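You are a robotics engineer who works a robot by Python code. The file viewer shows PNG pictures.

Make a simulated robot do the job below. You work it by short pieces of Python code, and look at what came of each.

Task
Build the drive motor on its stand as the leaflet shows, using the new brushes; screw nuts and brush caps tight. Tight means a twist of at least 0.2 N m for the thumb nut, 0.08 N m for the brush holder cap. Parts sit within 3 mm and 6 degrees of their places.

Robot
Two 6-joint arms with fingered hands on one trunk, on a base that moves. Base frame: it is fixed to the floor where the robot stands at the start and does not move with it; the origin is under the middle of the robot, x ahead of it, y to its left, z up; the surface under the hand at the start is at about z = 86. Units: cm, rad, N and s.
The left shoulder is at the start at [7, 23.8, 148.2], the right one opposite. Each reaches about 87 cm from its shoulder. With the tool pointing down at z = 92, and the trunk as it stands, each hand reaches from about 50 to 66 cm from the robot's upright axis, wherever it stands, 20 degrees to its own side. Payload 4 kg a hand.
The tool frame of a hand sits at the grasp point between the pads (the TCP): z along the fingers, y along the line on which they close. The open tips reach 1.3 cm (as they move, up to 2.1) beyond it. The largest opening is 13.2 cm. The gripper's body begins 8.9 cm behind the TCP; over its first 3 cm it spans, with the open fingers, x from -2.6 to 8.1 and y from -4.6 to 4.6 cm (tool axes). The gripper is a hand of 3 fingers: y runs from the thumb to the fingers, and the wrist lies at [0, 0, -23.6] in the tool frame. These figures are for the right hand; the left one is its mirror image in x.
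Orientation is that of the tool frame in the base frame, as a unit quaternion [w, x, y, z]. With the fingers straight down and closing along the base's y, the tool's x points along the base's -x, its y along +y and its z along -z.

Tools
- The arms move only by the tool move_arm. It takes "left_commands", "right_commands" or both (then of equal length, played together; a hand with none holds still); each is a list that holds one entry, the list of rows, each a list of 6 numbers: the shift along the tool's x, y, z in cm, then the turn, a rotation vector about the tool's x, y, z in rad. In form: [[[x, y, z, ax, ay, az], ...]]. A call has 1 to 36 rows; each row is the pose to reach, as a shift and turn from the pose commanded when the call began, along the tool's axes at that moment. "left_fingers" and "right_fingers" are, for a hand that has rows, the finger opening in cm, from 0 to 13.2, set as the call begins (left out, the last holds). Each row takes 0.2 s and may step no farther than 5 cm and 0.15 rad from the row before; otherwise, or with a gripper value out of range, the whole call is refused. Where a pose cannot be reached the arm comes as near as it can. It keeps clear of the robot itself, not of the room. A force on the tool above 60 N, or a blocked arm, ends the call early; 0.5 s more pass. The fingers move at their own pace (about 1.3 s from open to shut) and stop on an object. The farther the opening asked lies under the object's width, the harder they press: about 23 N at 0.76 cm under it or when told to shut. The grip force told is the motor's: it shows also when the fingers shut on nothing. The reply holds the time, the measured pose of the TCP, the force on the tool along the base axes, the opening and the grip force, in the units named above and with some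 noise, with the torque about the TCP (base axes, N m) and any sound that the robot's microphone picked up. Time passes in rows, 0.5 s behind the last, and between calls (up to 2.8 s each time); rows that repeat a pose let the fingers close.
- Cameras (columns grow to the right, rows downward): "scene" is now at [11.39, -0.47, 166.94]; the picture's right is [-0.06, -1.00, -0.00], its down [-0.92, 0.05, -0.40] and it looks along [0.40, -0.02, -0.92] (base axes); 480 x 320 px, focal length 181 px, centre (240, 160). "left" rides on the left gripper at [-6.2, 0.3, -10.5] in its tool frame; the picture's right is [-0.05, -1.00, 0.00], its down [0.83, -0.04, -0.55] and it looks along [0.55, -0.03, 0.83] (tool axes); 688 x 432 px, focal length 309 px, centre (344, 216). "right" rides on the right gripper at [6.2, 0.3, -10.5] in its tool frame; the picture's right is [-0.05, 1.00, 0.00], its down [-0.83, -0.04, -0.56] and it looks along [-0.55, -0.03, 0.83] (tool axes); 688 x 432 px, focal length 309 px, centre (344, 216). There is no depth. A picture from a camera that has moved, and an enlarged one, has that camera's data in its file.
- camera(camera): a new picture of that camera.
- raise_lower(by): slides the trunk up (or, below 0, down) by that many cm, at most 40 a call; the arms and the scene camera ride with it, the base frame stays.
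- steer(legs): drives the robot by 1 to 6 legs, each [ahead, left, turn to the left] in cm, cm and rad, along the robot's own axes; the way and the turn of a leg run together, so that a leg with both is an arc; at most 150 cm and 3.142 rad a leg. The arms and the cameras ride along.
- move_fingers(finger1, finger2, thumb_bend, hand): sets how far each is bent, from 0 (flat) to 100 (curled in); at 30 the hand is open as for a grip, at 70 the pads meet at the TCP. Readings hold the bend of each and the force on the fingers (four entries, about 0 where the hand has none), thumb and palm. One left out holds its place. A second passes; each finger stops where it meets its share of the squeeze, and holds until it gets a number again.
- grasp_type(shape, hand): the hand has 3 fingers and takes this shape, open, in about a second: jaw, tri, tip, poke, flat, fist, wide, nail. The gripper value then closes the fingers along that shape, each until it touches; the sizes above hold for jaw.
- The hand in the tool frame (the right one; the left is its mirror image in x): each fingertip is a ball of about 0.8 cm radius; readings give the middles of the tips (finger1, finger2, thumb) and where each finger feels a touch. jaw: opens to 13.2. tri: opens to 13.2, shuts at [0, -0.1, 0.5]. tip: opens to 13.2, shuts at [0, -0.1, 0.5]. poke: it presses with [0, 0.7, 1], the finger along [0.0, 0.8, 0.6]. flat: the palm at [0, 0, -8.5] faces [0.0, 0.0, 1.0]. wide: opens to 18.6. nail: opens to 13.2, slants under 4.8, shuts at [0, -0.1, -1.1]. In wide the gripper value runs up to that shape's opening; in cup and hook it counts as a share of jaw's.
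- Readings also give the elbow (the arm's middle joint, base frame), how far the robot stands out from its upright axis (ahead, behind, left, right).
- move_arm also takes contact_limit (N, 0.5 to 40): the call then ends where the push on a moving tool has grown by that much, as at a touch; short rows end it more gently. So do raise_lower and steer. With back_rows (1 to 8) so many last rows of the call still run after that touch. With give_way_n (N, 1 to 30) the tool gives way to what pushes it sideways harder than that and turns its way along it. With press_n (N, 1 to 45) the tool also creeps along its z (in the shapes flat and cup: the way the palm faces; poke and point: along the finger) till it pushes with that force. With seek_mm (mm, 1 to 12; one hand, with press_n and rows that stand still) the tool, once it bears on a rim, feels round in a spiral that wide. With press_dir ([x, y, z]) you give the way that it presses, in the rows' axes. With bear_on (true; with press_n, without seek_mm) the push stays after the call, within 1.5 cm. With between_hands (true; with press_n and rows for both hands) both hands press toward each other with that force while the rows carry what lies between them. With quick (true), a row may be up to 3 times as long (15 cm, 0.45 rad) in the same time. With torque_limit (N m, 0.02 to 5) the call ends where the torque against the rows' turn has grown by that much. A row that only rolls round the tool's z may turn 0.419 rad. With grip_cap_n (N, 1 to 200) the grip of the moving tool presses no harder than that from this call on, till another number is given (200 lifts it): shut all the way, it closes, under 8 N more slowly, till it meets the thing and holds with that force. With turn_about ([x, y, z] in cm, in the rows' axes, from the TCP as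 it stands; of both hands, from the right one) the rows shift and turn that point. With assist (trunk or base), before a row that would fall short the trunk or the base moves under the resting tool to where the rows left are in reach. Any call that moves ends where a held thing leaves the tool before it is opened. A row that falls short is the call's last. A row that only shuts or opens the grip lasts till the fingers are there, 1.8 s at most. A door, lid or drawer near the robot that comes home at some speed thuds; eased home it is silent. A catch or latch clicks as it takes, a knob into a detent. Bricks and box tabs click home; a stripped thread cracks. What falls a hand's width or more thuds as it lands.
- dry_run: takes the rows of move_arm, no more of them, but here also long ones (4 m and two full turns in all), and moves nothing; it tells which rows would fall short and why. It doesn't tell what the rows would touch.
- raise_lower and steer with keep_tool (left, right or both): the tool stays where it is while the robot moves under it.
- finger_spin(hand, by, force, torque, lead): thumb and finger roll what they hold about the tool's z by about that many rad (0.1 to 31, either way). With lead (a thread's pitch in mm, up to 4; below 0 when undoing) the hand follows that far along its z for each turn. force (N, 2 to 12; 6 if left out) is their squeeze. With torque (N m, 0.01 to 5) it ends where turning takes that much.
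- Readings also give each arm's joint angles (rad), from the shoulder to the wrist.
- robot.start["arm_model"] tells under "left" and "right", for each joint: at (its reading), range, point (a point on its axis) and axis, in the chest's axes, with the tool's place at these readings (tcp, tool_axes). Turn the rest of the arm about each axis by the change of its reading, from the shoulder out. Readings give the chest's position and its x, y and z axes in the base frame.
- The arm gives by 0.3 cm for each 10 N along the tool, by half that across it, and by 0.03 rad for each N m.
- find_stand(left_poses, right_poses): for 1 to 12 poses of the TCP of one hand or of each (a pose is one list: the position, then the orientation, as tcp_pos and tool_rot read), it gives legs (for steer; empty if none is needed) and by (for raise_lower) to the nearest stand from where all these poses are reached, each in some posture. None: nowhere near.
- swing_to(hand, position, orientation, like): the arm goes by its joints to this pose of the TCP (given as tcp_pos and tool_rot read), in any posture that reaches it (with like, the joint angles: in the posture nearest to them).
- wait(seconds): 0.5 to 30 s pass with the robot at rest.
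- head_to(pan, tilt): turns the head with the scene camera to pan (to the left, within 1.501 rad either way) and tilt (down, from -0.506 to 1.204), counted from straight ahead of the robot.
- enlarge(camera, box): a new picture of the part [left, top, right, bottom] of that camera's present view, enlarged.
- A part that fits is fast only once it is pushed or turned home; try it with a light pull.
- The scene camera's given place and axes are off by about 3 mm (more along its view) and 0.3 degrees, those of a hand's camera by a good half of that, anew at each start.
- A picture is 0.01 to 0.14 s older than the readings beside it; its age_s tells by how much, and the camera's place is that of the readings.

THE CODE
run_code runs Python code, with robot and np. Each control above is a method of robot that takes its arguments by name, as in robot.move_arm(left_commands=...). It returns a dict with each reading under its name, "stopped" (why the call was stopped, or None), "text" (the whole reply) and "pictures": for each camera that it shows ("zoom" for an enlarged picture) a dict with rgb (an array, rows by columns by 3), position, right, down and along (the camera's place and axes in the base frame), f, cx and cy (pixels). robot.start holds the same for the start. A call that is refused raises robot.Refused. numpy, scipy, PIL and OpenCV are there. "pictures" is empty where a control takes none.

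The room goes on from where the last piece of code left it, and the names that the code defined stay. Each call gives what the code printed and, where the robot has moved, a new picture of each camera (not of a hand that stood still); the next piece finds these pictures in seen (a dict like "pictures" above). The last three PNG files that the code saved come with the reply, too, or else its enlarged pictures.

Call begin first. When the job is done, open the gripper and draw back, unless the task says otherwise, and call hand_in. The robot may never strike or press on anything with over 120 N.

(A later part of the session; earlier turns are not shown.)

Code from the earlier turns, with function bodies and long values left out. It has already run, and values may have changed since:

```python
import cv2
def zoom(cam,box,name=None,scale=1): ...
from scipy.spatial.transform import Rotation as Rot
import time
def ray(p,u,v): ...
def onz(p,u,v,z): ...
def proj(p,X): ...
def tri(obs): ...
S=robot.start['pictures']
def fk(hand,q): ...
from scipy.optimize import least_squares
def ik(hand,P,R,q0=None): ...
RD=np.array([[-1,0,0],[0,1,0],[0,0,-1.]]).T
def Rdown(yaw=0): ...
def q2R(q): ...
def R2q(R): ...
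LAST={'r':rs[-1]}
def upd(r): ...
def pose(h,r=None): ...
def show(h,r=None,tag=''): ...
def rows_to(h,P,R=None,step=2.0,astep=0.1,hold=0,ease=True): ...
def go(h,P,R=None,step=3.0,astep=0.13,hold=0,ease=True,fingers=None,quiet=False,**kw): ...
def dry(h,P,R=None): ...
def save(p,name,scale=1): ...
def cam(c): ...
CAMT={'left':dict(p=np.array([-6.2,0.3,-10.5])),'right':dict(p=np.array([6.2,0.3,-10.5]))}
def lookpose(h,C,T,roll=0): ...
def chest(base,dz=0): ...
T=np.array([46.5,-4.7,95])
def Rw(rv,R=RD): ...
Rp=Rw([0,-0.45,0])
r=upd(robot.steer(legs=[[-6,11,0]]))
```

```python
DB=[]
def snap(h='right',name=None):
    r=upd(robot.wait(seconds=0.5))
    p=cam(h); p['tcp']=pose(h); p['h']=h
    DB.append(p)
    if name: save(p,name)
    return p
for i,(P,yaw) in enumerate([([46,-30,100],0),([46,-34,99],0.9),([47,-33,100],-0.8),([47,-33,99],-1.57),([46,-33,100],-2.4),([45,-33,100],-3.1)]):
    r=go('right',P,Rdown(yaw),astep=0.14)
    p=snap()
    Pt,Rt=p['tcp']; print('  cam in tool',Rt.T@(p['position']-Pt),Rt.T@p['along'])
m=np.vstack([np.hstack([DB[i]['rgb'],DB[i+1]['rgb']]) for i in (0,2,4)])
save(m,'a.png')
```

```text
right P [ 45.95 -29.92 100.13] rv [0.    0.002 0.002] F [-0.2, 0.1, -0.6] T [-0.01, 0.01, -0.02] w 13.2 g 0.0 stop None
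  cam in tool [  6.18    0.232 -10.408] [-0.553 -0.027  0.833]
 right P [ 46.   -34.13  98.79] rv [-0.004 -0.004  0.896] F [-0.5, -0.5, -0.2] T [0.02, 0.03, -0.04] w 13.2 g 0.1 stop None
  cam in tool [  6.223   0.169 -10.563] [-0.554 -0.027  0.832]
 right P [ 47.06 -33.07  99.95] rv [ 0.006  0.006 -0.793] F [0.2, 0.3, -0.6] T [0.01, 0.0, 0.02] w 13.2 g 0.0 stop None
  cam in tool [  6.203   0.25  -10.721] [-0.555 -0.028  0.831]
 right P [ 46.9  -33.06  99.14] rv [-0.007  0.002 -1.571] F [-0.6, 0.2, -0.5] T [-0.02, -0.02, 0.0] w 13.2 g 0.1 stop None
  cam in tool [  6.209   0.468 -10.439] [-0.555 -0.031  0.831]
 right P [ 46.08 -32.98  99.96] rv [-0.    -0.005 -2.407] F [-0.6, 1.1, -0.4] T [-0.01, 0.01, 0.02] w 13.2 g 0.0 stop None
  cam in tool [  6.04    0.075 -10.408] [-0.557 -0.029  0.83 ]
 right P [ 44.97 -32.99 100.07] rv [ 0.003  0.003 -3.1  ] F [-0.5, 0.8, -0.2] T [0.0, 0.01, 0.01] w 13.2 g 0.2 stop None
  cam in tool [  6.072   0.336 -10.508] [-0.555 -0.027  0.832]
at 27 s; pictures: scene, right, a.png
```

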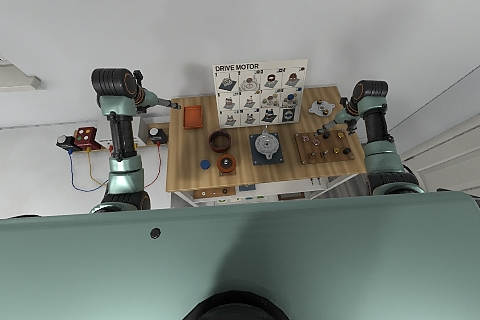

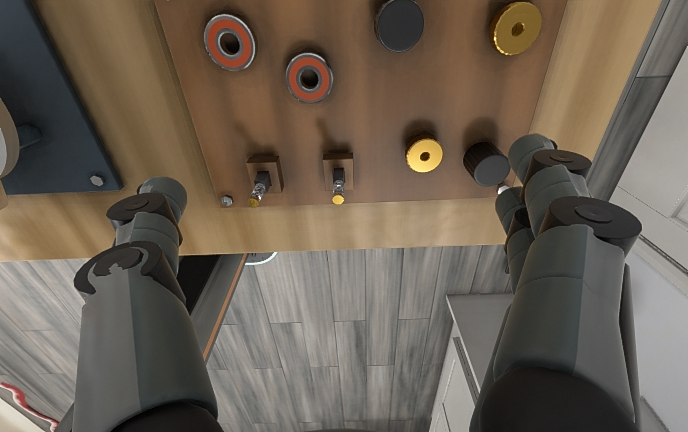

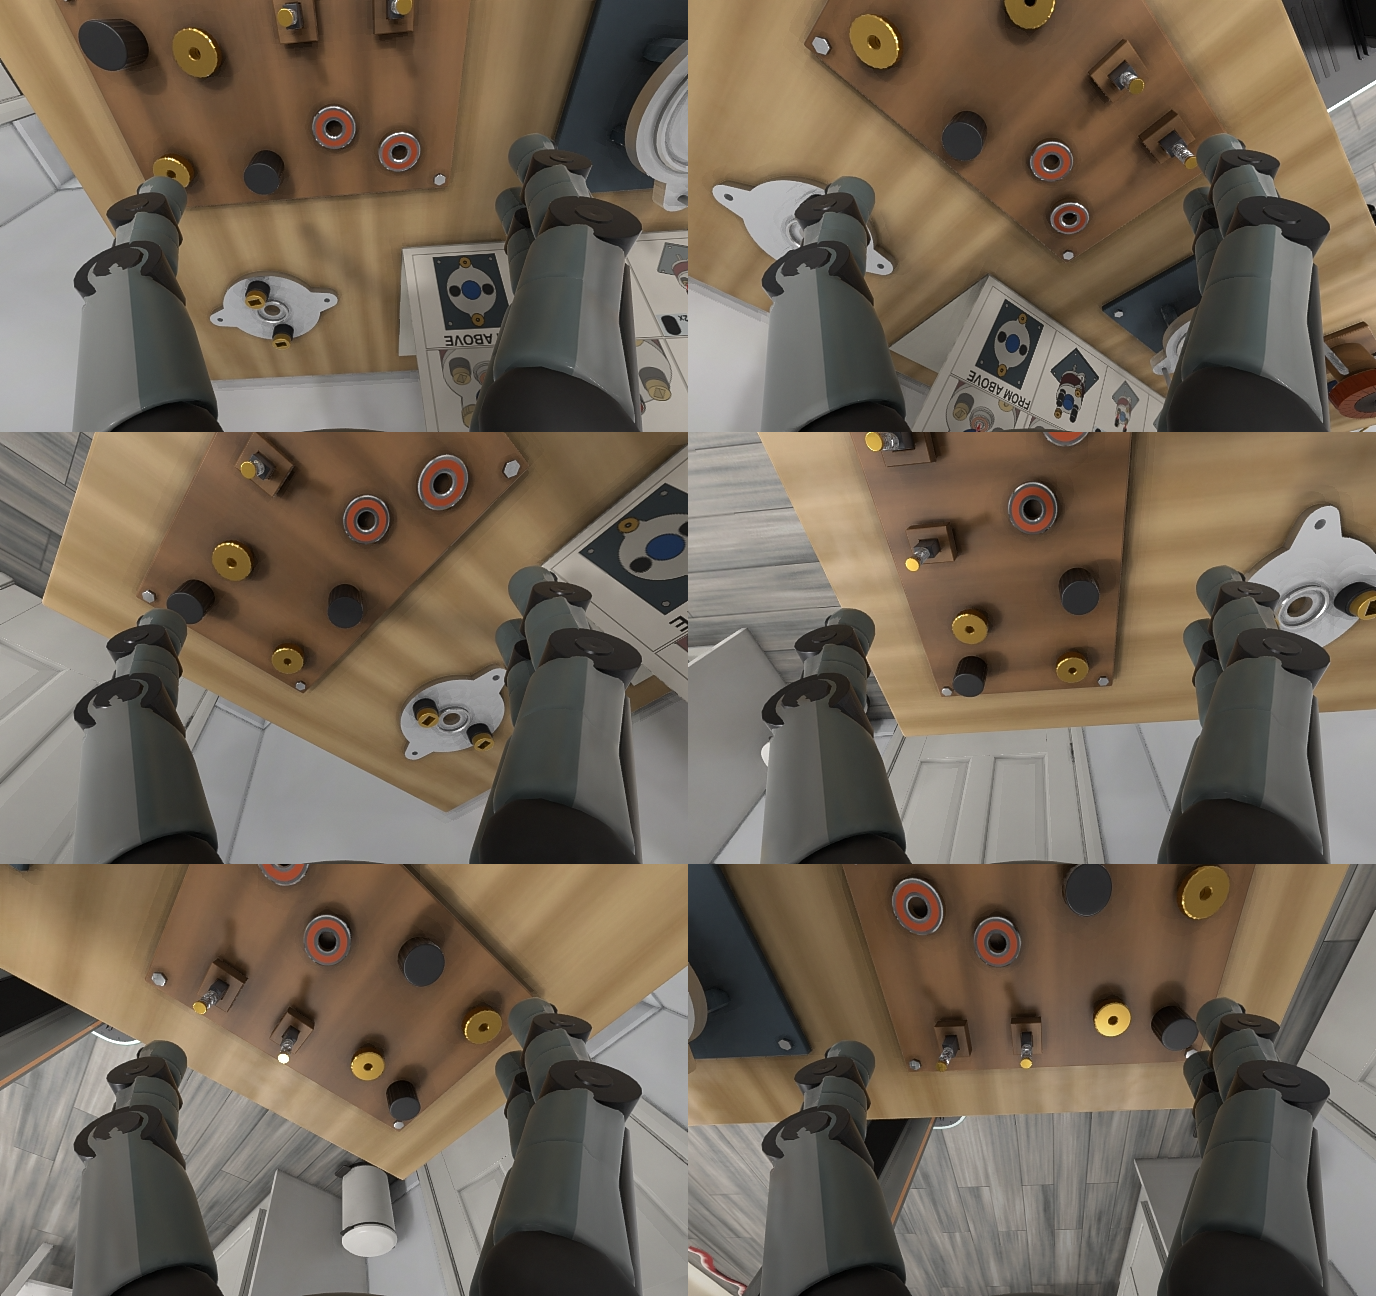

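```python
def ortho(p,c,z,half,res=0.02):
    n=int(2*half/res)
    a=(np.arange(n)-(n-1)/2)*res
    # image up = +x, image right = -y
    X=c[0]-a[:,None]+0*a[None,:]; Y=c[1]-a[None,:]+0*a[:,None]
    uv=proj(p,np.stack([X,Y,np.full_like(X,z)],-1))-0.5
    im=cv2.remap(p['rgb'],uv[...,0].astype(np.float32),uv[...,1].astype(np.float32),cv2.INTER_CUBIC)
    return im,X,Y
def orange_c(p,c,z):
    im,X,Y=ortho(p,c,z,2.0,0.02)
    f=im.astype(float); s=(f[...,0]-f[...,1])/(f.sum(-1)+1)
    m=((s>0.2)&(f[...,0]>120)).astype(np.uint8)
    n,lab,st,cen=cv2.connectedComponentsWithStats(m)
    if n<2: return None
    k=1+np.argmax(st[1:,4])
    cs,_=cv2.findContours((lab==k).astype(np.uint8),cv2.RETR_EXTERNAL,cv2.CHAIN_APPROX_NONE)
    cc=max(cs,key=len)[:,0]
    xy=np.c_[X[cc[:,1],cc[:,0]],Y[cc[:,1],cc[:,0]]]
    s=least_squares(lambda t:np.hypot(*(xy-t[:2]).T)-t[2],np.r_[xy.mean(0),1],loss='soft_l1',f_scale=0.03)
    return s.x,np.std(s.fun),im
obs={'b1':[],'b2':[]};ims=[]
for i,p in enumerate(DB):
    for k,c in (('b1',[49.3,-26.2]),('b2',[47.2,-31.2])):
        o=orange_c(p,c,87.6)
        if o is None: print(i,k,'none');ims.append(np.zeros((200,200,3),np.uint8));continue
        print(i,k,o[0],round(o[1],3)); ims.append(o[2])
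        if o[1]<0.04: obs[k].append((i,*proj(p,[o[0][0],o[0][1],87.6])))
save(np.vstack([np.hstack(ims[0::2]),np.hstack(ims[1::2])]),'a.png')
for k in obs: print(k,tri([(DB[i],u,v) for i,u,v in obs[k]]))
```

```text
0 b1 [ 49.317 -25.749   1.326] 0.009
0 b2 [ 47.143 -30.781   1.335] 0.009
1 b1 [ 49.349 -25.621   1.08 ] 0.099
1 b2 [ 47.315 -30.673   1.34 ] 0.009
2 b1 [ 49.333 -25.732   1.346] 0.009
2 b2 [ 47.137 -30.796   1.35 ] 0.007
3 b1 [ 49.324 -25.647   1.276] 0.159
3 b2 [ 47.102 -30.687   1.277] 0.187
4 b1 [ 48.94  -25.612   1.233] 0.189
4 b2 [ 46.831 -30.587   1.326] 0.007
5 b1 [ 49.259 -25.587   1.342] 0.009
5 b2 [ 47.077 -30.626   1.337] 0.007
b1 (array([ 49.258, -25.74 ,  87.839]), [0.05925065837650993, 0.024170922222072105, 0.0738690539403826])
b2 (array([ 47.071, -30.713,  87.984]), [0.06866901611628531, 0.18350566304094004, 0.04727867188408967, 0.23245863454316879, 0.08530410623817418])
at 27 s; pictures: a.png
```

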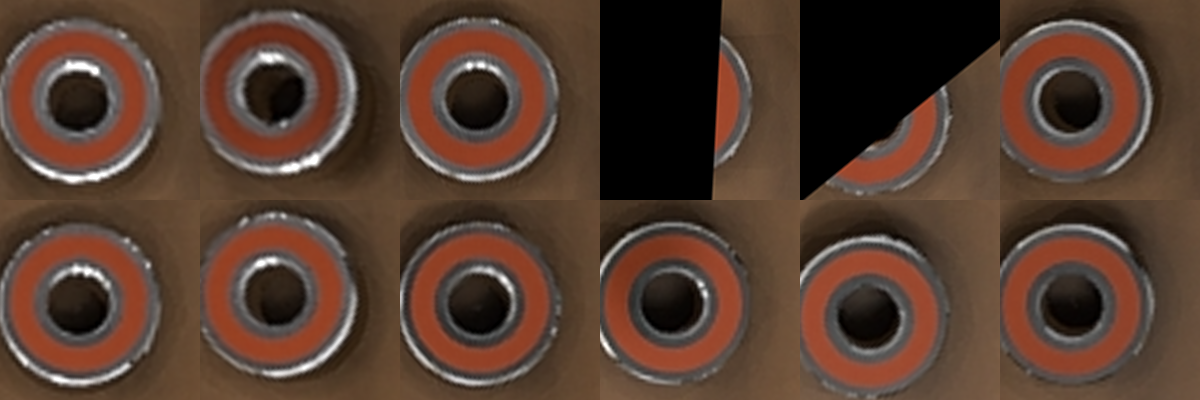

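```python
r=go('right',[46,-28,105],Rdown(-1.5),astep=0.14)
r=go('right',[47,-20,105],Rdown(0),astep=0.14)
dry('right',[47,-5,104],Rdown(0))
```

```text
right P [ 45.96 -27.97 104.91] rv [ 0.004  0.002 -1.5  ] F [-0.8, 0.4, -0.2] T [-0.01, -0.01, 0.01] w 13.2 g 0.0 stop None
 right P [ 47.05 -20.11 105.05] rv [0. 0. 0.] F [0.3, 0.2, -0.2] T [-0.03, 0.0, -0.02] w 13.2 g 0.1 stop None
right hand would fall short: row 4 (row 4: the arm would meet the robot's body; short by 0.8 cm and 0.0 rad; no clear posture reaches the last pose from here; it does with the base 7.1 cm ahead and 7.1 to the left; it does with the tool turned by [0.0, 0.262, 0.0] rad about the base axes; with assist the robot looks for a place from which the rows are in reach)
right fingertips at the last pose, as now bent (base frame): [[45.9, 2.5, 103.4], [48.3, 2.5, 103.4], [47.0, -12.4, 103.5]]
at 35 s; pictures: scene, right
```

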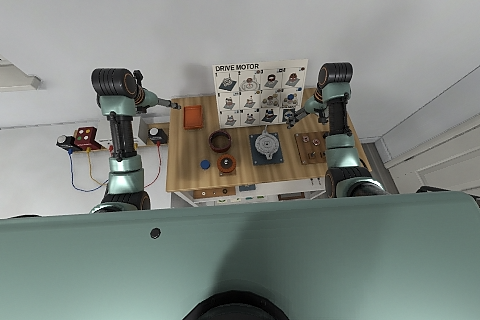

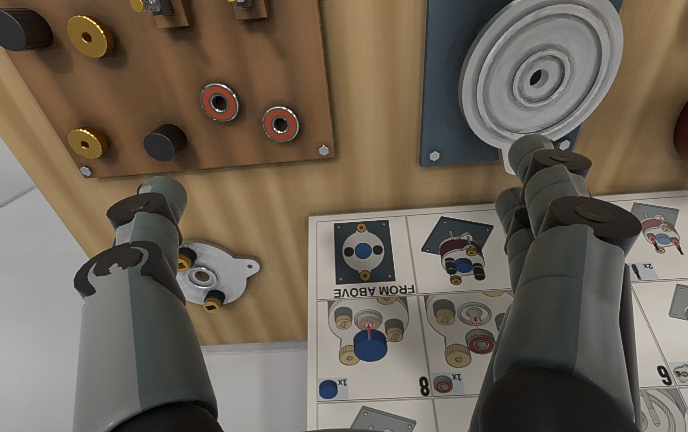

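```python
def reach(h,P,R):
    P0,R0=pose(h)
    row=[float(x) for x in np.r_[R0.T@(np.asarray(P,float)-P0),Rot.from_matrix(R0.T@R).as_rotvec()]]
    r=robot.dry_run(**{h+'_commands':[[row]]})
    return r
r=reach('right',[47,-8,104],RD); print({k:v for k,v in r.items()})
t=time.time()
B=np.array([-5.96,10.8])
for z in (88,97,107):
    print('z',z,'   y_rel',[-15,-20,-25,-30,-40,-50,-60])
    for x in (40,45,50,55,60):
        row=[]
        for y in (-15,-20,-25,-30,-40,-50,-60):
            tx=reach('right',[x+B[0],y+B[1],z],RD)['text']
            row.append('  ok ' if 'every row' in tx else ('body ' if 'body' in tx.split(';')[0] else ('joint' if 'joint' in tx.split(';')[0] else 'far  ')))
        print(x,*row)
print(time.time()-t)
```

```text
{'stopped': None, 'text': 'every row is in reach\nright fingertips at the last pose, as now bent (base frame): [[45.8, -0.5, 103.4], [48.2, -0.5, 103.4], [47.0, -15.4, 103.5]]', 'every row is in reach': '', 'right fingertips at the last pose, as now bent (base frame)': [[45.8, -0.5, 103.4], [48.2, -0.5, 103.4], [47.0, -15.4, 103.5]], 'pictures': {}}
z 88    y_rel [-15, -20, -25, -30, -40, -50, -60]
40 body    ok    ok    ok    ok    ok    ok 
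45 body    ok    ok    ok    ok    ok    ok 
50 body    ok    ok    ok    ok    ok  far  
55   ok    ok    ok    ok    ok  far   far  
60 far   far   far   far   far   far   far  
z 97    y_rel [-15, -20, -25, -30, -40, -50, -60]
40 body    ok    ok    ok    ok    ok    ok 
45 body    ok    ok    ok    ok    ok    ok 
50 body    ok    ok    ok    ok    ok    ok 
55   ok    ok    ok    ok    ok    ok  far  
60   ok    ok    ok    ok    ok  far   far  
z 107    y_rel [-15, -20, -25, -30, -40, -50, -60]
40 joint joint joint joint   ok    ok    ok 
45 joint joint joint joint   ok    ok    ok 
50 body  joint joint joint   ok    ok    ok 
55   ok    ok    ok    ok    ok    ok    ok 
60   ok    ok    ok    ok    ok    ok  far  
13.420129776000977
at 35 s; pictures: scene
```

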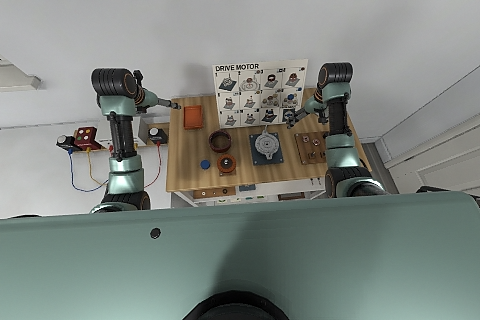

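```python
r=upd(robot.steer(legs=[[0,6.3,0]])); print(r['robot x, y, heading']); show('right')
r=reach('right',[47,-4.7,104],RD); print(r['text'])
if 'every row' in r['text']:
    go('right',[47,-4.7,104],RD)
    p=snap(); i_st=[len(DB)-1]
    u,v=proj(p,[46.5,-4.7,92])
    pz=zoom('right',[u-120,max(0,v-100),u+120,v+100],'a.png',1.5)
```

```text
[-5.91, 17.66, -0.003]
 right P [ 47.07 -13.18 104.95] rv [-0.004  0.002  0.   ] F [-0.1, 0.6, -0.3] T [-0.03, -0.01, -0.03] w 13.2 g 0.1 stop None
every row is in reach
right fingertips at the last pose, as now bent (base frame): [[45.8, 2.3, 103.6], [48.2, 2.3, 103.6], [47.0, -12.6, 103.6]]
 right P [ 47.09  -5.28 104.1 ] rv [-0.002  0.004 -0.002] F [0.3, 0.4, 0.3] T [-0.01, 0.0, 0.05] w 13.2 g 0.0 stop None
at 39 s; pictures: scene, right, left, a.png
```

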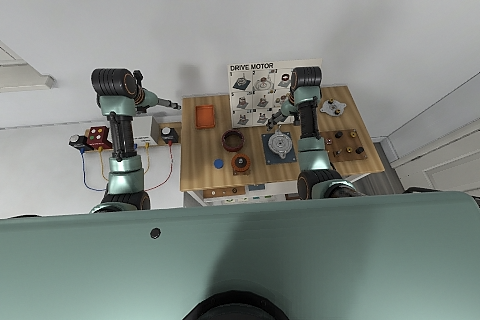

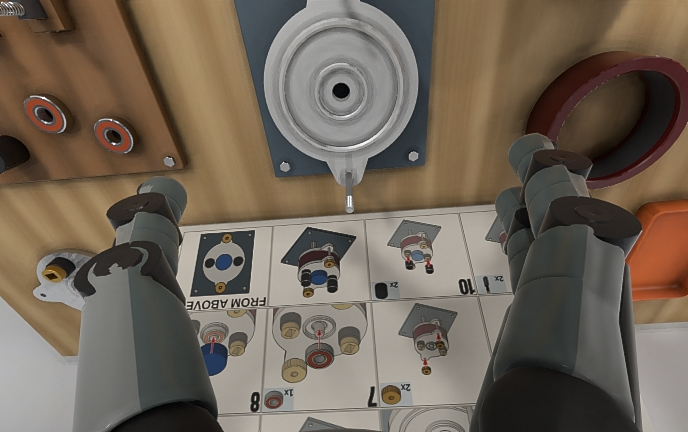

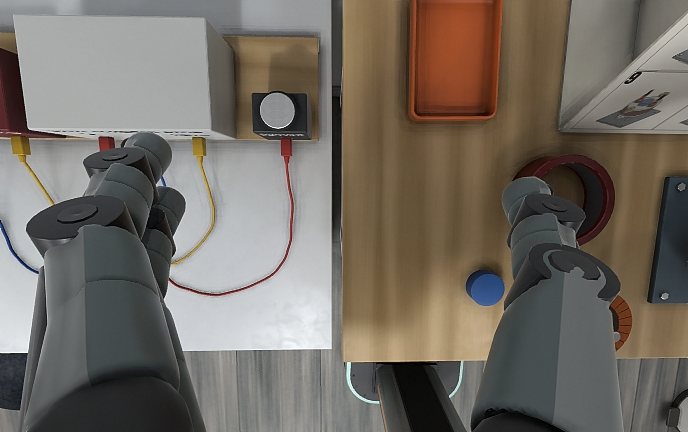

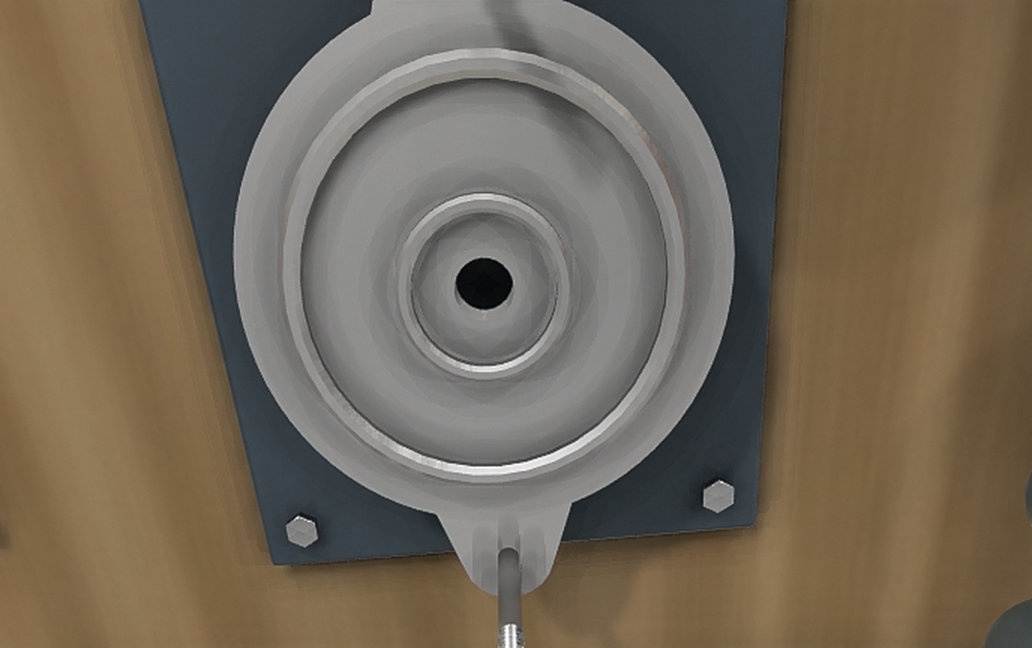

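```python
show('right'); print(LAST['r']['robot x, y, heading'])
for P,yaw in [([43,-9,104],0.9),([47,-9,104],-1.0),([47,1,104],-1.57),([52,-5,104],-2.9)]:
    R=Rdown(yaw)
    tx=reach('right',P,R)['text']
    if 'every row' not in tx: print(P,tx[:150]); continue
    go('right',P,R,astep=0.14); p=snap(); i_st.append(len(DB)-1)
    u,v=proj(p,[46.5,-4.7,93])
    p['z']=zoom('right',[max(0,u-150),max(0,v-110),min(688,u+150),v+110])
save(np.vstack([DB[i]['z']['rgb'] for i in i_st[1:]]),'a.png',1.2)
T=np.array([46.5,-4.7,95])
for dist in (32,38,44):
    for el in (0.2,0.35):
      for az in (1.57,1.8):
        C=T+dist*np.array([np.cos(az)*np.cos(el),np.sin(az)*np.cos(el),np.sin(el)])
        for roll in (np.pi,-np.pi/2):
            P,R=lookpose('left',C,T,roll)
            f=robot.find_stand(left_poses=[[*map(float,P),*R2q(R)]])
            print(dist,el,az,round(roll,2),P,f['text'][:100].replace('\n',' | '))
```

```text
right P [ 47.09  -5.26 104.1 ] rv [0.    0.002 0.   ] F [-0.08, -0.18, 0.52] T [0.0, -0.04, 0.0] w 13.2 g 0.1 stop None
[-5.91, 17.62, -0.003]
 right P [ 43.02  -8.75 104.05] rv [ 0.008 -0.004  0.902] F [0.3, 0.1, 0.4] T [0.01, 0.02, 0.03] w 13.2 g 0.0 stop None
 right P [ 46.76  -9.17 103.88] rv [-0.006 -0.002 -1.002] F [0.0, 0.4, 0.9] T [-0.01, -0.01, -0.02] w 13.2 g 0.1 stop None
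[47, 1, 104] right hand would fall short: row 1 (row 1: the arm would meet the robot's body; short by 0.3 cm and 0.017 rad; no clear posture reaches the last pose 
 right P [ 52.24  -4.98 104.05] rv [-0.003 -0.003 -2.903] F [0.4, 1.2, 0.5] T [0.01, 0.03, 0.02] w 13.2 g 0.1 stop None
32 0.2 1.57 3.14 [46.613 14.887 98.145] legs: [[7.5, -7.5, 0.0]] | by: 0.0
32 0.2 1.57 -1.57 [47.325 14.706 99.033] legs: [[0.0, -7.5, 0.0]] | by: -10.0
32 0.2 1.8 3.14 [42.145 14.397 98.145] legs: [[0.0, -7.5, 0.0]] | by: 0.0
32 0.2 1.8 -1.57 [42.879 14.383 99.033] legs: [[0.0, 0.0, -0.262]] | by: 0.0
32 0.35 1.57 3.14 [ 46.612  14.197 101.037] legs: [[0.0, 0.0, -0.262]] | by: 0.0
32 0.35 1.57 -1.57 [ 47.324  13.886 101.888] legs: [[0.0, 0.0, -0.262]] | by: 0.0
32 0.35 1.8 3.14 [ 42.301  13.725 101.037] legs: [[0.0, 0.0, -0.262]] | by: 0.0
32 0.35 1.8 -1.57 [ 43.065  13.584 101.888] legs: [[0.0, -7.5, 0.0]] | by: 0.0
38 0.2 1.57 3.14 [46.618 20.767 99.337] legs: [] | by: -10.0
38 0.2 1.57 -1.57 [ 47.329  20.587 100.225] legs: [] | by: -10.0
38 0.2 1.8 3.14 [40.809 20.124 99.337] legs: [] | by: 0.0
38 0.2 1.8 -1.57 [ 41.543  20.11  100.225] legs: [] | by: 0.0
38 0.35 1.57 3.14 [ 46.617  19.833 103.094] legs: [[0.0, 0.0, -0.262]] | by: 0.0
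38 0.35 1.57 -1.57 [ 47.329  19.522 103.946] legs: [] | by: 0.0
38 0.35 1.8 3.14 [ 41.021  19.214 103.094] legs: [[0.0, -7.5, 0.0]] | by: 0.0
38 0.35 1.8 -1.57 [ 41.785  19.073 103.946] legs: [[0.0, -7.5, 0.0]] | by: 0.0
44 0.2 1.57 3.14 [ 46.622  26.648 100.529] legs: [] | by: -10.0
44 0.2 1.57 -1.57 [ 47.334  26.467 101.417] legs: [] | by: -10.0
44 0.2 1.8 3.14 [ 39.473  25.85  100.529] legs: [] | by: 0.0
44 0.2 1.8 -1.57 [ 40.207  25.837 101.417] legs: [] | by: 0.0
44 0.35 1.57 3.14 [ 46.621  25.47  105.151] legs: [] | by: 0.0
44 0.35 1.57 -1.57 [ 47.333  25.158 106.003] legs: [] | by: 0.0
44 0.35 1.8 3.14 [ 39.74   24.703 105.151] legs: [] | by: 0.0
44 0.35 1.8 -1.57 [ 40.504  24.562 106.003] legs: [] | by: 0.0
at 52 s; pictures: scene, right, a.png
```

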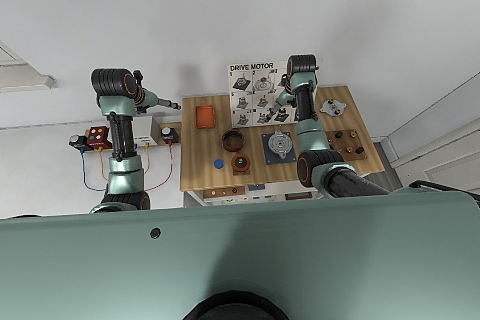

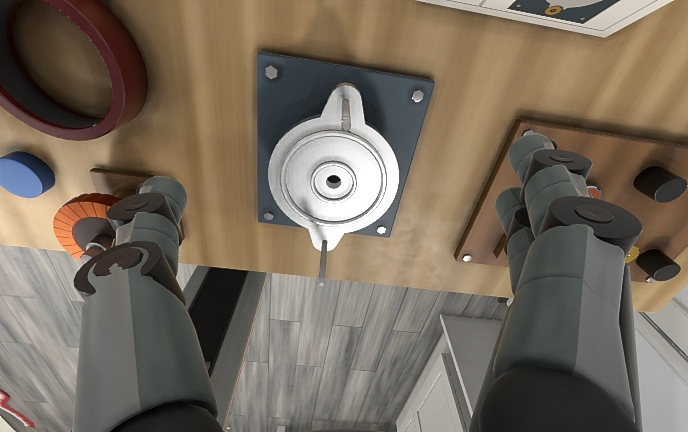

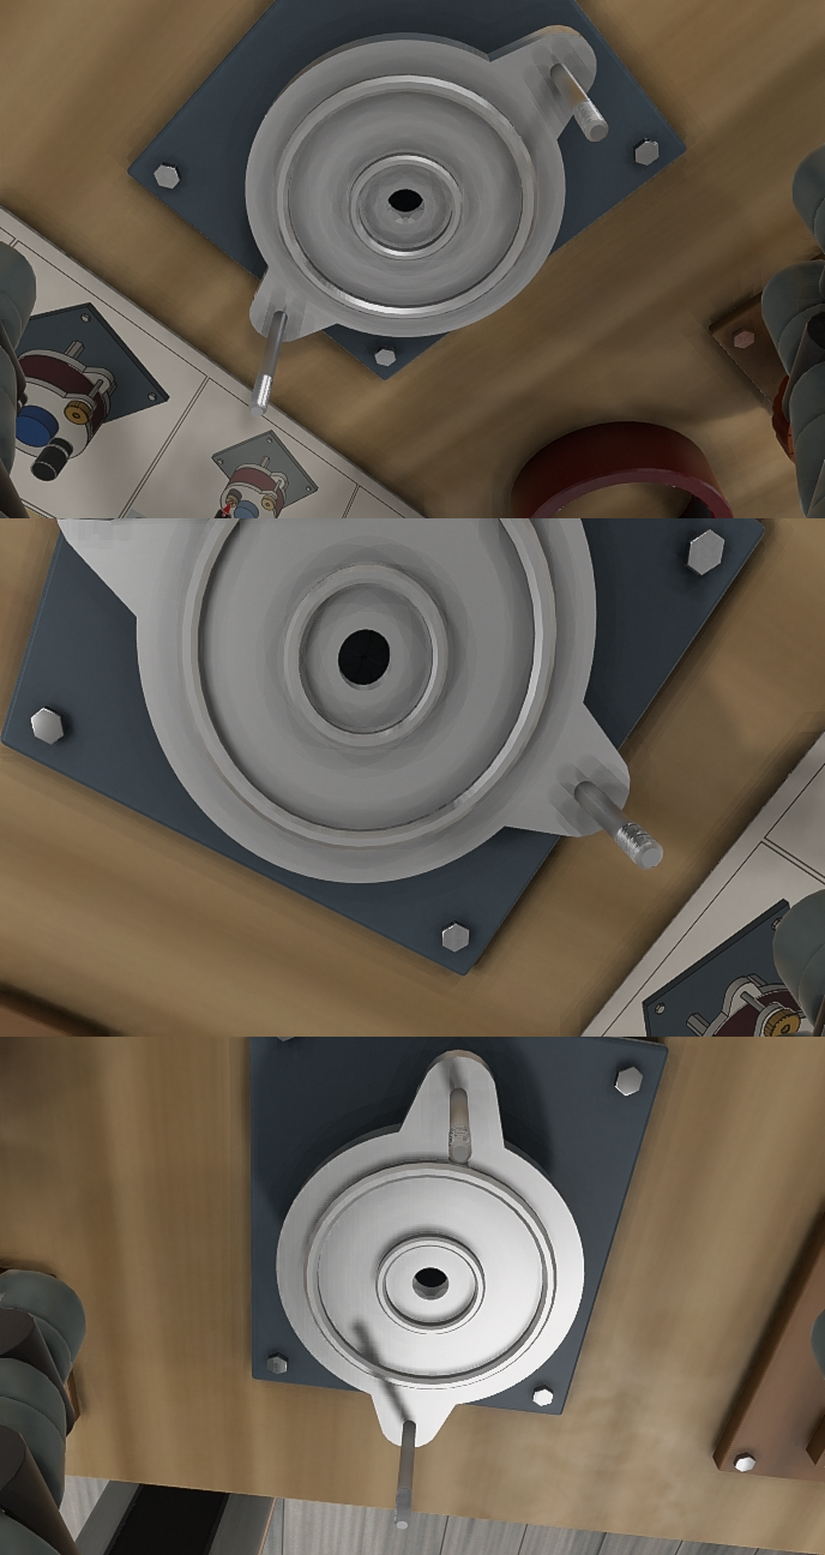

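```python
ch=np.array(LAST['r']['chest position']); qL=LAST['r']['left_joint angles']; print(ch,qL,pose('left')[0])
T=np.array([46.5,-4.7,95])
for dist in (36,40):
  for el in (0.2,0.3):
    for az in (1.57,1.75):
      C=T+dist*np.array([np.cos(az)*np.cos(el),np.sin(az)*np.cos(el),np.sin(el)])
      for roll in (2.2,2.5,2.8,3.14,-2.8,-2.4):
        P,R=lookpose('left',C,T,roll)
        q,e=ik('left',P-ch,R,[0.2,0,0,1.5,0.6,-1.5,2.5])
        q2,e2=ik('left',P-ch,R,[0.2,0,0,1.5,0.6,-1.5,-2.5])
        if e2<e: q,e=q2,e2
        if e<0.1: print(dist,el,az,roll,P,q,'lowtip',round(P[2]-8.3*abs(R[2,1])+R[2,2]*1.3,1), reach('left',P,R)['text'][:60].replace('\n','|'))
```

```text
[ -5.69  17.31 148.08] [0.311, 0.141, 0.0, 1.871, 0.148, -1.723, 1.614] [ 51.65  44.7  112.94]
36 0.2 1.57 2.5 [46.112 18.787 99.04 ] [ 0.893 -0.081  0.     0.188  0.798 -1.53  -2.953] lowtip 93.6 left hand would fall short: row 1 (row 1: joint 6 at its end
36 0.2 1.57 2.8 [46.339 18.805 98.953] [ 0.552 -0.101  0.     0.863  0.721 -1.611 -2.971] lowtip 95.6 left hand would fall short: row 1 (row 1: joint 6 at its end
36 0.2 1.57 -2.8 [46.882 18.791 99.017] [ 0.229 -0.132  0.     1.342  0.674 -1.371  2.825] lowtip 95.1 every row is in reach|left fingertips at the last pose, as n
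36 0.2 1.57 -2.4 [47.137 18.752 99.212] [ 0.096 -0.129  0.     1.435  0.789 -1.155  2.418] lowtip 92.8 every row is in reach|left fingertips at the last pose, as n
36 0.2 1.75 2.2 [41.731 18.275 99.189] [ 0.525 -0.062  0.     0.766  0.942 -1.702 -2.455] lowtip 92.1 left hand would fall short: row 1 (row 1: joint 5 at its end
36 0.2 1.75 2.5 [41.914 18.338 99.04 ] [ 0.385 -0.09   0.     1.067  0.823 -1.669 -2.586] lowtip 93.6 left hand would fall short: row 1 (row 1: joint 6 at its end
36 0.2 1.75 2.8 [42.134 18.396 98.953] [ 0.262 -0.124  0.     1.293  0.707 -1.6   -2.768] lowtip 95.6 left hand would fall short: row 1 (row 1: joint 6 at its end
36 0.2 1.75 -2.8 [42.67  18.48  99.017] [-0.004 -0.206  0.     1.613  0.563 -1.295  2.953] lowtip 95.1 left hand would fall short: row 1 (row 1: the arm would meet
36 0.2 1.75 -2.4 [42.928 18.487 99.212] [-0.133 -0.226  0.     1.666  0.654 -1.044  2.516] lowtip 92.8 left hand would fall short: row 1 (row 1: the arm would meet
36 0.3 1.57 2.5 [ 46.112  18.267 101.365] [ 0.704 -0.123  0.     0.674  0.681 -1.714 -2.701] lowtip 95.9 left hand would fall short: row 1 (row 1: joint 6 at its end
36 0.3 1.57 2.8 [ 46.339  18.293 101.28 ] [ 0.528 -0.152  0.     1.018  0.588 -1.699 -2.858] lowtip 97.9 left hand would fall short: row 1 (row 1: joint 6 at its end
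36 0.3 1.57 -2.8 [ 46.881  18.273 101.342] [ 0.228 -0.202  0.     1.454  0.495 -1.463  2.894] lowtip 97.5 left hand would fall short: row 1 (row 1: the arm would meet
36 0.3 1.57 -2.4 [ 47.137  18.214 101.532] [ 0.088 -0.2    0.     1.558  0.589 -1.244  2.499] lowtip 95.2 left hand would fall short: row 1 (row 1: the arm would meet
36 0.3 1.75 2.2 [ 41.827  17.748 101.51 ] [ 0.487 -0.099  0.     0.956  0.843 -1.777 -2.291] lowtip 94.5 left hand would fall short: row 1 (row 1: joint 5 at its end
36 0.3 1.75 2.5 [ 42.007  17.826 101.365] [ 0.381 -0.14   0.     1.193  0.697 -1.753 -2.466] lowtip 95.9 left hand would fall short: row 1 (row 1: joint 5 at its end
36 0.3 1.75 2.8 [ 42.225  17.892 101.28 ] [ 0.273 -0.187  0.     1.392  0.555 -1.696 -2.679] lowtip 97.9 left hand would fall short: row 1 (row 1: joint 6 at its end
36 0.3 1.75 3.14 [ 42.495  17.946 101.266] [ 0.143 -0.246  0.     1.573  0.424 -1.58  -2.962] lowtip 100.0 left hand would fall short: row 1 (row 1: the arm would meet
36 0.3 1.75 -2.8 [ 42.762  17.97  101.342] [ 0.008 -0.298  0.     1.702  0.363 -1.405  2.999] lowtip 97.5 left hand would fall short: row 1 (row 1: the arm would meet
36 0.3 1.75 -2.4 [ 43.024  17.958 101.532] [-0.133 -0.323  0.     1.771  0.433 -1.151  2.573] lowtip 95.2 left hand would fall short: row 1 (row 1: the arm would meet
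40 0.2 1.57 2.5 [46.116 22.708 99.835] [ 0.765 -0.02   0.     0.468  0.814 -1.679 -2.885] lowtip 94.4 left hand would fall short: row 1 (row 1: joint 6 at its end
40 0.2 1.57 2.8 [46.342 22.725 99.748] [ 0.535 -0.03   0.     0.923  0.775 -1.674 -2.975] lowtip 96.4 left hand would fall short: row 1 (row 1: joint 6 at its end
40 0.2 1.57 -2.8 [46.885 22.712 99.812] [ 0.224 -0.04   0.     1.384  0.763 -1.412  2.835] lowtip 95.9 every row is in reach|left fingertips at the last pose, as n
40 0.2 1.57 -2.4 [ 47.14   22.672 100.007] [ 0.091 -0.03   0.     1.476  0.88  -1.188  2.438] lowtip 93.6 every row is in reach|left fingertips at the last pose, as n
40 0.2 1.75 2.2 [41.033 22.132 99.983] [ 0.473  0.007  0.     0.881  0.995 -1.776 -2.431] lowtip 92.9 left hand would fall short: row 1 (row 1: joint 5 at its end
40 0.2 1.75 2.5 [41.215 22.196 99.835] [ 0.348 -0.013  0.     1.153  0.892 -1.728 -2.573] lowtip 94.4 left hand would fall short: row 1 (row 1: joint 5 at its end
40 0.2 1.75 2.8 [41.435 22.254 99.748] [ 0.233 -0.037  0.     1.368  0.791 -1.648 -2.755] lowtip 96.4 left hand would fall short: row 1 (row 1: joint 6 at its end
40 0.2 1.75 3.14 [41.706 22.306 99.734] [ 0.102 -0.068  0.     1.556  0.7   -1.514 -3.002] lowtip 98.5 left hand would fall short: row 1 (row 1: joint 6 at its end
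40 0.2 1.75 -2.8 [41.971 22.338 99.812] [-0.027 -0.096  0.     1.681  0.665 -1.329  2.984] lowtip 95.9 every row is in reach|left fingertips at the last pose, as n
40 0.2 1.75 -2.4 [ 42.229  22.344 100.007] [-0.157 -0.111  0.     1.734  0.748 -1.071  2.558] lowtip 93.6 every row is in reach|left fingertips at the last pose, as n
40 0.3 1.57 2.5 [ 46.115  22.088 102.547] [ 0.669 -0.06   0.     0.781  0.722 -1.801 -2.692] lowtip 97.1 left hand would fall short: row 1 (row 1: joint 5 at its end
40 0.3 1.57 2.8 [ 46.342  22.114 102.462] [ 0.514 -0.079  0.     1.09   0.651 -1.767 -2.854] lowtip 99.1 left hand would fall short: row 1 (row 1: joint 6 at its end
40 0.3 1.57 -2.8 [ 46.884  22.094 102.525] [ 0.226 -0.107  0.     1.511  0.588 -1.515  2.916] lowtip 98.7 every row is in reach|left fingertips at the last pose, as n
40 0.3 1.57 -2.4 [ 47.14   22.035 102.715] [ 0.087 -0.095  0.     1.614  0.683 -1.287  2.535] lowtip 96.4 every row is in reach|left fingertips at the last pose, as n
40 0.3 1.75 2.2 [ 41.146  21.508 102.692] [ 0.443 -0.03   0.     1.069  0.908 -1.852 -2.262] lowtip 95.7 left hand would fall short: row 1 (row 1: joint 5 at its end
40 0.3 1.75 2.5 [ 41.325  21.586 102.547] [ 0.348 -0.062  0.     1.288  0.774 -1.819 -2.444] lowtip 97.1 left hand would fall short: row 1 (row 1: joint 5 at its end
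40 0.3 1.75 2.8 [ 41.544  21.652 102.462] [ 0.248 -0.1    0.     1.479  0.644 -1.756 -2.657] lowtip 99.1 left hand would fall short: row 1 (row 1: joint 6 at its end
40 0.3 1.75 3.14 [ 41.814  21.706 102.449] [ 0.124 -0.148  0.     1.657  0.524 -1.637 -2.932] lowtip 101.2 left hand would fall short: row 1 (row 1: joint 6 at its end
40 0.3 1.75 -2.4 [ 42.343  21.718 102.715] [-0.15  -0.206  0.     1.854  0.525 -1.199  2.629] lowtip 96.4 left hand would fall short: row 1 (row 1: the arm would meet
at 52 s; pictures: scene
```

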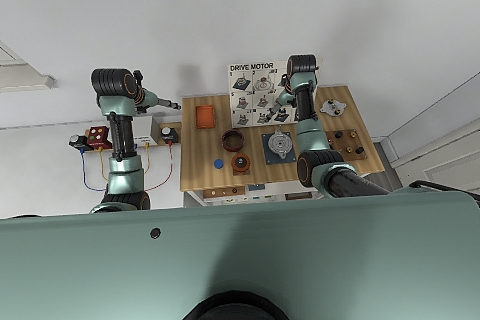

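```python
CMD={h:pose(h) for h in ('left','right')}
def resync(h,level=False):
    upd(robot.wait(seconds=0.5)); CMD[h]=pose(h)
def rows_to(h,P,R=None,step=2.0,astep=0.1,hold=0,ease=True):
    P0,R0=CMD[h]
    if R is None: R=R0
    d=R0.T@(np.asarray(P,float)-P0); rv=Rot.from_matrix(R0.T@R).as_rotvec()
    k=1.5 if ease else 1
    n=int(max(1,np.ceil(k*np.linalg.norm(d)/step),np.ceil(k*np.linalg.norm(rv)/astep)))
    if n>36-hold:
        n=36-hold; ease=False
    rows=[]
    for i in range(1,n+1):
        s=i/n
        if ease: s=s*s*(3-2*s)
        rows.append([float(x) for x in np.r_[d*s,rv*s]])
    return rows+[rows[-1]]*hold
def extra(r):
    return [l for l in r['text'].split('\n') if not (l.startswith(('left_','right_','time_s','trunk travel','robot x','stands out','chest','head pan')))]
def go(h,P,R=None,step=3.0,astep=0.13,hold=0,ease=True,fingers=None,quiet=False,**kw):
    if R is None: R=CMD[h][1]
    rows=rows_to(h,P,R,step,astep,hold,ease)
    a={h+'_commands':[rows]}
    if fingers is not None: a[h+'_fingers']=fingers
    r=upd(robot.move_arm(**a,**kw))
    CMD[h]=(np.array(P,float),R)
    ex=extra(r)
    if r['stopped'] or 'press_n' in kw or 'give_way_n' in kw or any('short' in l for l in ex):
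        CMD[h]=(pose(h)[0],R if ('torque_limit' not in kw and 'give_way_n' not in kw) else pose(h)[1])
    if not quiet or r['stopped']: show(h,r)
    if ex: print('   ',ex)
    return r
def rel(h,d,**kw): return go(h,CMD[h][0]+np.array(d,float),**kw)
def reach(h,P,R):
    P0,R0=CMD[h]
    row=[float(x) for x in np.r_[R0.T@(np.asarray(P,float)-P0),Rot.from_matrix(R0.T@R).as_rotvec()]]
    return robot.dry_run(**{h+'_commands':[[row]]})
def dry(h,P,R=None):
    rows=rows_to(h,P,R,4,0.14,0,False)
    r=robot.dry_run(**{h+'_commands':[rows]}); ok='every row' in r['text']
    if not ok: print(r['text'][:400])
    return ok
el,az,dist=0.2,1.57,40
C=T+dist*np.array([np.cos(az)*np.cos(el),np.sin(az)*np.cos(el),np.sin(el)])
POBS,ROBS=lookpose('left',C,T,-2.8)
if dry('left',POBS+[0,8,6],ROBS):
    go('left',POBS+[0,8,6],ROBS)
    if dry('left',POBS,ROBS): go('left',POBS,ROBS)
def upright(p):
    # re-render with world z up
    a=np.array(p['along']);r=np.cross(a,[0,0,1.]);r/=np.linalg.norm(r);d=np.cross(a,r)
    H,W=p['rgb'].shape[:2]
    c=ray(p,W/2,H/2)[1]; r=np.cross(c,[0,0,1.]);r/=np.linalg.norm(r);d=np.cross(c,r)
    q=dict(p);q.update(along=c,right=r,down=d,cx=W/2,cy=H/2)
    U,V=np.meshgrid(np.arange(W)+0.5,np.arange(H)+0.5)
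    X=p['position']+c+r*((U-W/2)/p['f'])[...,None]+d*((V-H/2)/p['f'])[...,None]
    uv=proj(p,X)-0.5
    q['rgb']=cv2.remap(p['rgb'],uv[...,0].astype(np.float32),uv[...,1].astype(np.float32),cv2.INTER_CUBIC)
    return q
def look(c,X,half,name=None,scale=1.5,up=False,p=None):
    p=p or cam(c); u,v=proj(p,X); dd=(np.asarray(X)-p['position'])@p['along']; w=p['f']*half/dd
    H,W=p['rgb'].shape[:2]; hh=w*H/W
    u=np.clip(u,w,W-w);v=np.clip(v,hh,H-hh)
    z=zoom(c,[round(u-w),round(v-hh),round(u+w),round(v+hh)])
    if up: z=upright(z)
    if name: save(z,name,scale)
    return z
zl=look('left',[46.5,-4.7,93],11,'a.png',up=True)
```

```text
left P [ 47.09  30.52 105.75] rv [-0.816  0.351  1.23 ] F [-0.6, 0.1, 1.0] T [0.0, -0.02, 0.03] w 13.2 g 0.1 stop None
    ["left joints allow a turn about the tool's z of: [5.934, 0.0]"]
 left P [47.   22.8  99.74] rv [-0.813  0.346  1.23 ] F [-0.1, 0.7, 0.7] T [0.0, 0.02, -0.05] w 13.2 g 0.1 stop None
    ["left joints allow a turn about the tool's z of: [5.76, -0.175]"]
at 57 s; pictures: scene, left, a.png
```

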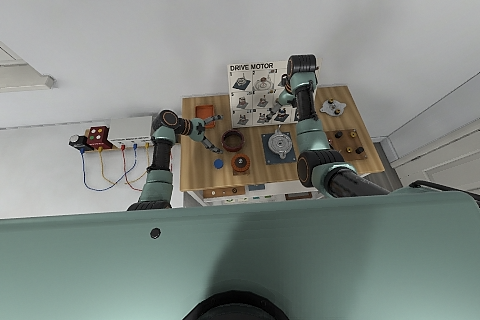

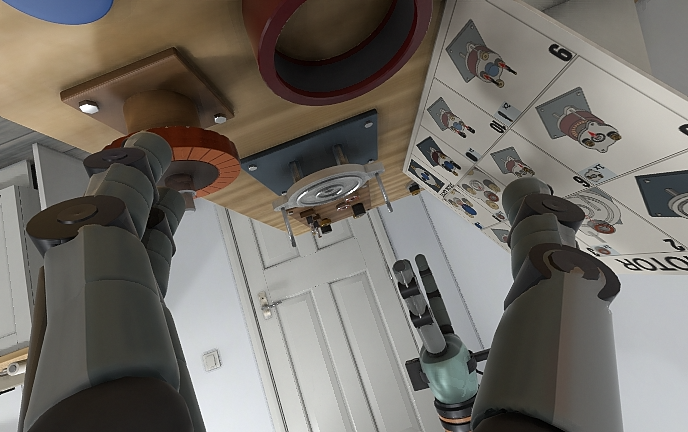

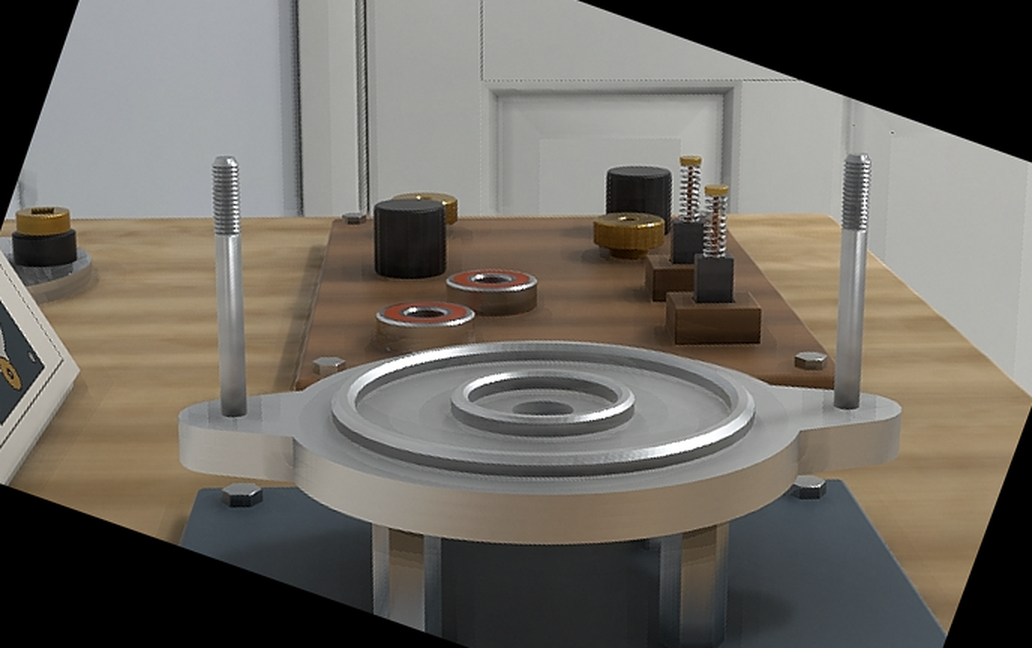

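```python
V1,V2,V3=[DB[i]['z'] for i in i_st[1:]]
def o(p,u,v,s,oy=0): return (p,u/s,(v-oy)/s)
OB={'far_top':[o(V1,258,411,1.2),o(V2,651,855,1.2,518.4),o(V3,460,1153,1.2,1036.8),o(zl,226,158,1.5)],
'far_bot':[o(V1,280,316,1.2),o(V2,582,790,1.2,518.4),o(V3,458,1096,1.2,1036.8),o(pz,509,558,1.5),o(zl,233,413,1.5)],
'near_top':[o(V1,598,131,1.2),o(V3,402,1524,1.2,1036.8),o(zl,857,154,1.5)],
'near_bot':[o(V1,558,69,1.2),o(V3,409,1426,1.2,1036.8),o(zl,846,406,1.5)],
'b_fr':[o(V1,167,176,1.2),o(V2,455,937,1.2,518.4),o(V3,628,1081,1.2,1036.8),o(pz,301,532,1.5),o(zl,242,490,1.5)],
'b_fl':[o(V1,385,357,1.2),o(V2,706,552,1.2,518.4),o(pz,718,496,1.5)],
'b_nr':[o(V2,46,725,1.2,518.4),o(V3,543,1397,1.2,1036.8),o(zl,808,483,1.5)],
'b_nl':[o(V1,646,152,1.2),o(V3,277,1365,1.2,1036.8)]}
for k,v in OB.items(): print(k,*tri(v))
def adj(p,x):
    q=dict(p);M=Rot.from_rotvec(x[3:]).as_matrix()
    q['position']=p['position']+x[:3]
    for k in ('right','down','along'): q[k]=M@p[k]
    return q
def ba(OB,sp=0.15,sr=0.003,spx=0.02):
    cams=[];
    for v in OB.values():
        for p,_,_ in v:
            if not any(p is c for c in cams): cams.append(p)
    ci=lambda p:[i for i,c in enumerate(cams) if c is p][0]
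    ks=list(OB);X0=np.concatenate([tri(OB[k])[0] for k in ks]);n=len(cams)
    def res(x):
        cs=[adj(c,x[6*i:6*i+6]) for i,c in enumerate(cams)];X=x[6*n:].reshape(-1,3);out=[]
        for j,k in enumerate(ks):
            for p,u,v in OB[k]:
                c=cs[ci(p)];dd=(X[j]-c['position'])@c['along']
                out+=list((proj(c,X[j])-[u,v])*dd/c['f']/spx)
        pr=x[:6*n].reshape(-1,6)/np.array([sp]*3+[sr]*3)
        return np.r_[out,pr.ravel()]
    s=least_squares(res,np.r_[np.zeros(6*n),X0],loss='soft_l1',f_scale=2)
    return dict(zip(ks,s.x[6*n:].reshape(-1,3))),cams,s.x[:6*n].reshape(-1,6),s
LM,cams,dx,s=ba(OB)
for k in LM: print(k,LM[k])
print(dx); print(np.round(s.fun[:-6*len(cams)],1))
```

```text
far_top [52.598 -5.159 96.377] [0.15582822381023825, 0.20328134492100922, 0.1022501454919971, 0.11720926750359438]
far_bot [52.637 -5.184 90.771] [0.19735345643450447, 0.2892103368700618, 0.13943222907844136, 0.07057121583175555, 0.11470853181982955]
near_top [39.297 -5.701 96.389] [0.12920184159268605, 0.12165790041333624, 0.11372111684211614]
near_bot [39.265 -5.74  90.774] [0.1787359629202211, 0.1721208704907318, 0.08746147330131313]
b_fr [ 53.396 -11.399  86.843] [0.17657465472318204, 0.25450713827904753, 0.15806425352980727, 0.060677270995808566, 0.11063230076773448]
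b_fl [53.03   1.115 86.494] [0.17320034964374495, 0.22164770828859176, 0.055043698994881075]
b_nr [ 38.886 -11.851  86.87 ] [0.1783358085991542, 0.14221892529925143, 0.08917400583696761]
b_nl [38.549  0.517 86.695] [0.15750264992062854, 0.15750264992062502]
far_top [52.62  -5.145 96.35 ]
far_bot [52.654 -5.169 90.717]
near_top [39.224 -5.67  96.344]
near_bot [39.186 -5.711 90.715]
b_fr [ 53.417 -11.403  86.766]
b_fl [52.964  1.097 86.73 ]
b_nr [ 38.902 -11.993  86.738]
b_nl [38.476  0.509 86.798]
[[-0.094  0.075  0.059  0.003  0.002 -0.   ]
 [ 0.181 -0.044  0.046 -0.001 -0.001  0.001]
 [-0.035  0.013  0.062 -0.004 -0.001  0.001]
 [ 0.015 -0.02  -0.088  0.001  0.002 -0.   ]
 [-0.046 -0.022 -0.083  0.002 -0.001 -0.001]]
[-0.5 -0.3 -0.8 -0.4 -0.7 -0.1 -0.6 -0.5  0.7  0.5  2.7  0.8  0.3  0.2 -1.  -1.1  0.4  0.4 -0.5 -0.5 -0.8  0.5 -0.4  0.1  0.7  0.7  1.2 -0.4  0.3  0.  -0.5
 -0.1 -0.  -0.3  0.1 -0.1  0.4  0.2  0.6 -0.   0.1 -0.3 -0.5 -0.1  0.4  0.8 -0.3  0.1 -0.2  0.  -0.3  0.1  0.2  0.1  0.2 -0.1]
at 57 s; pictures: none, as the robot has not moved
```

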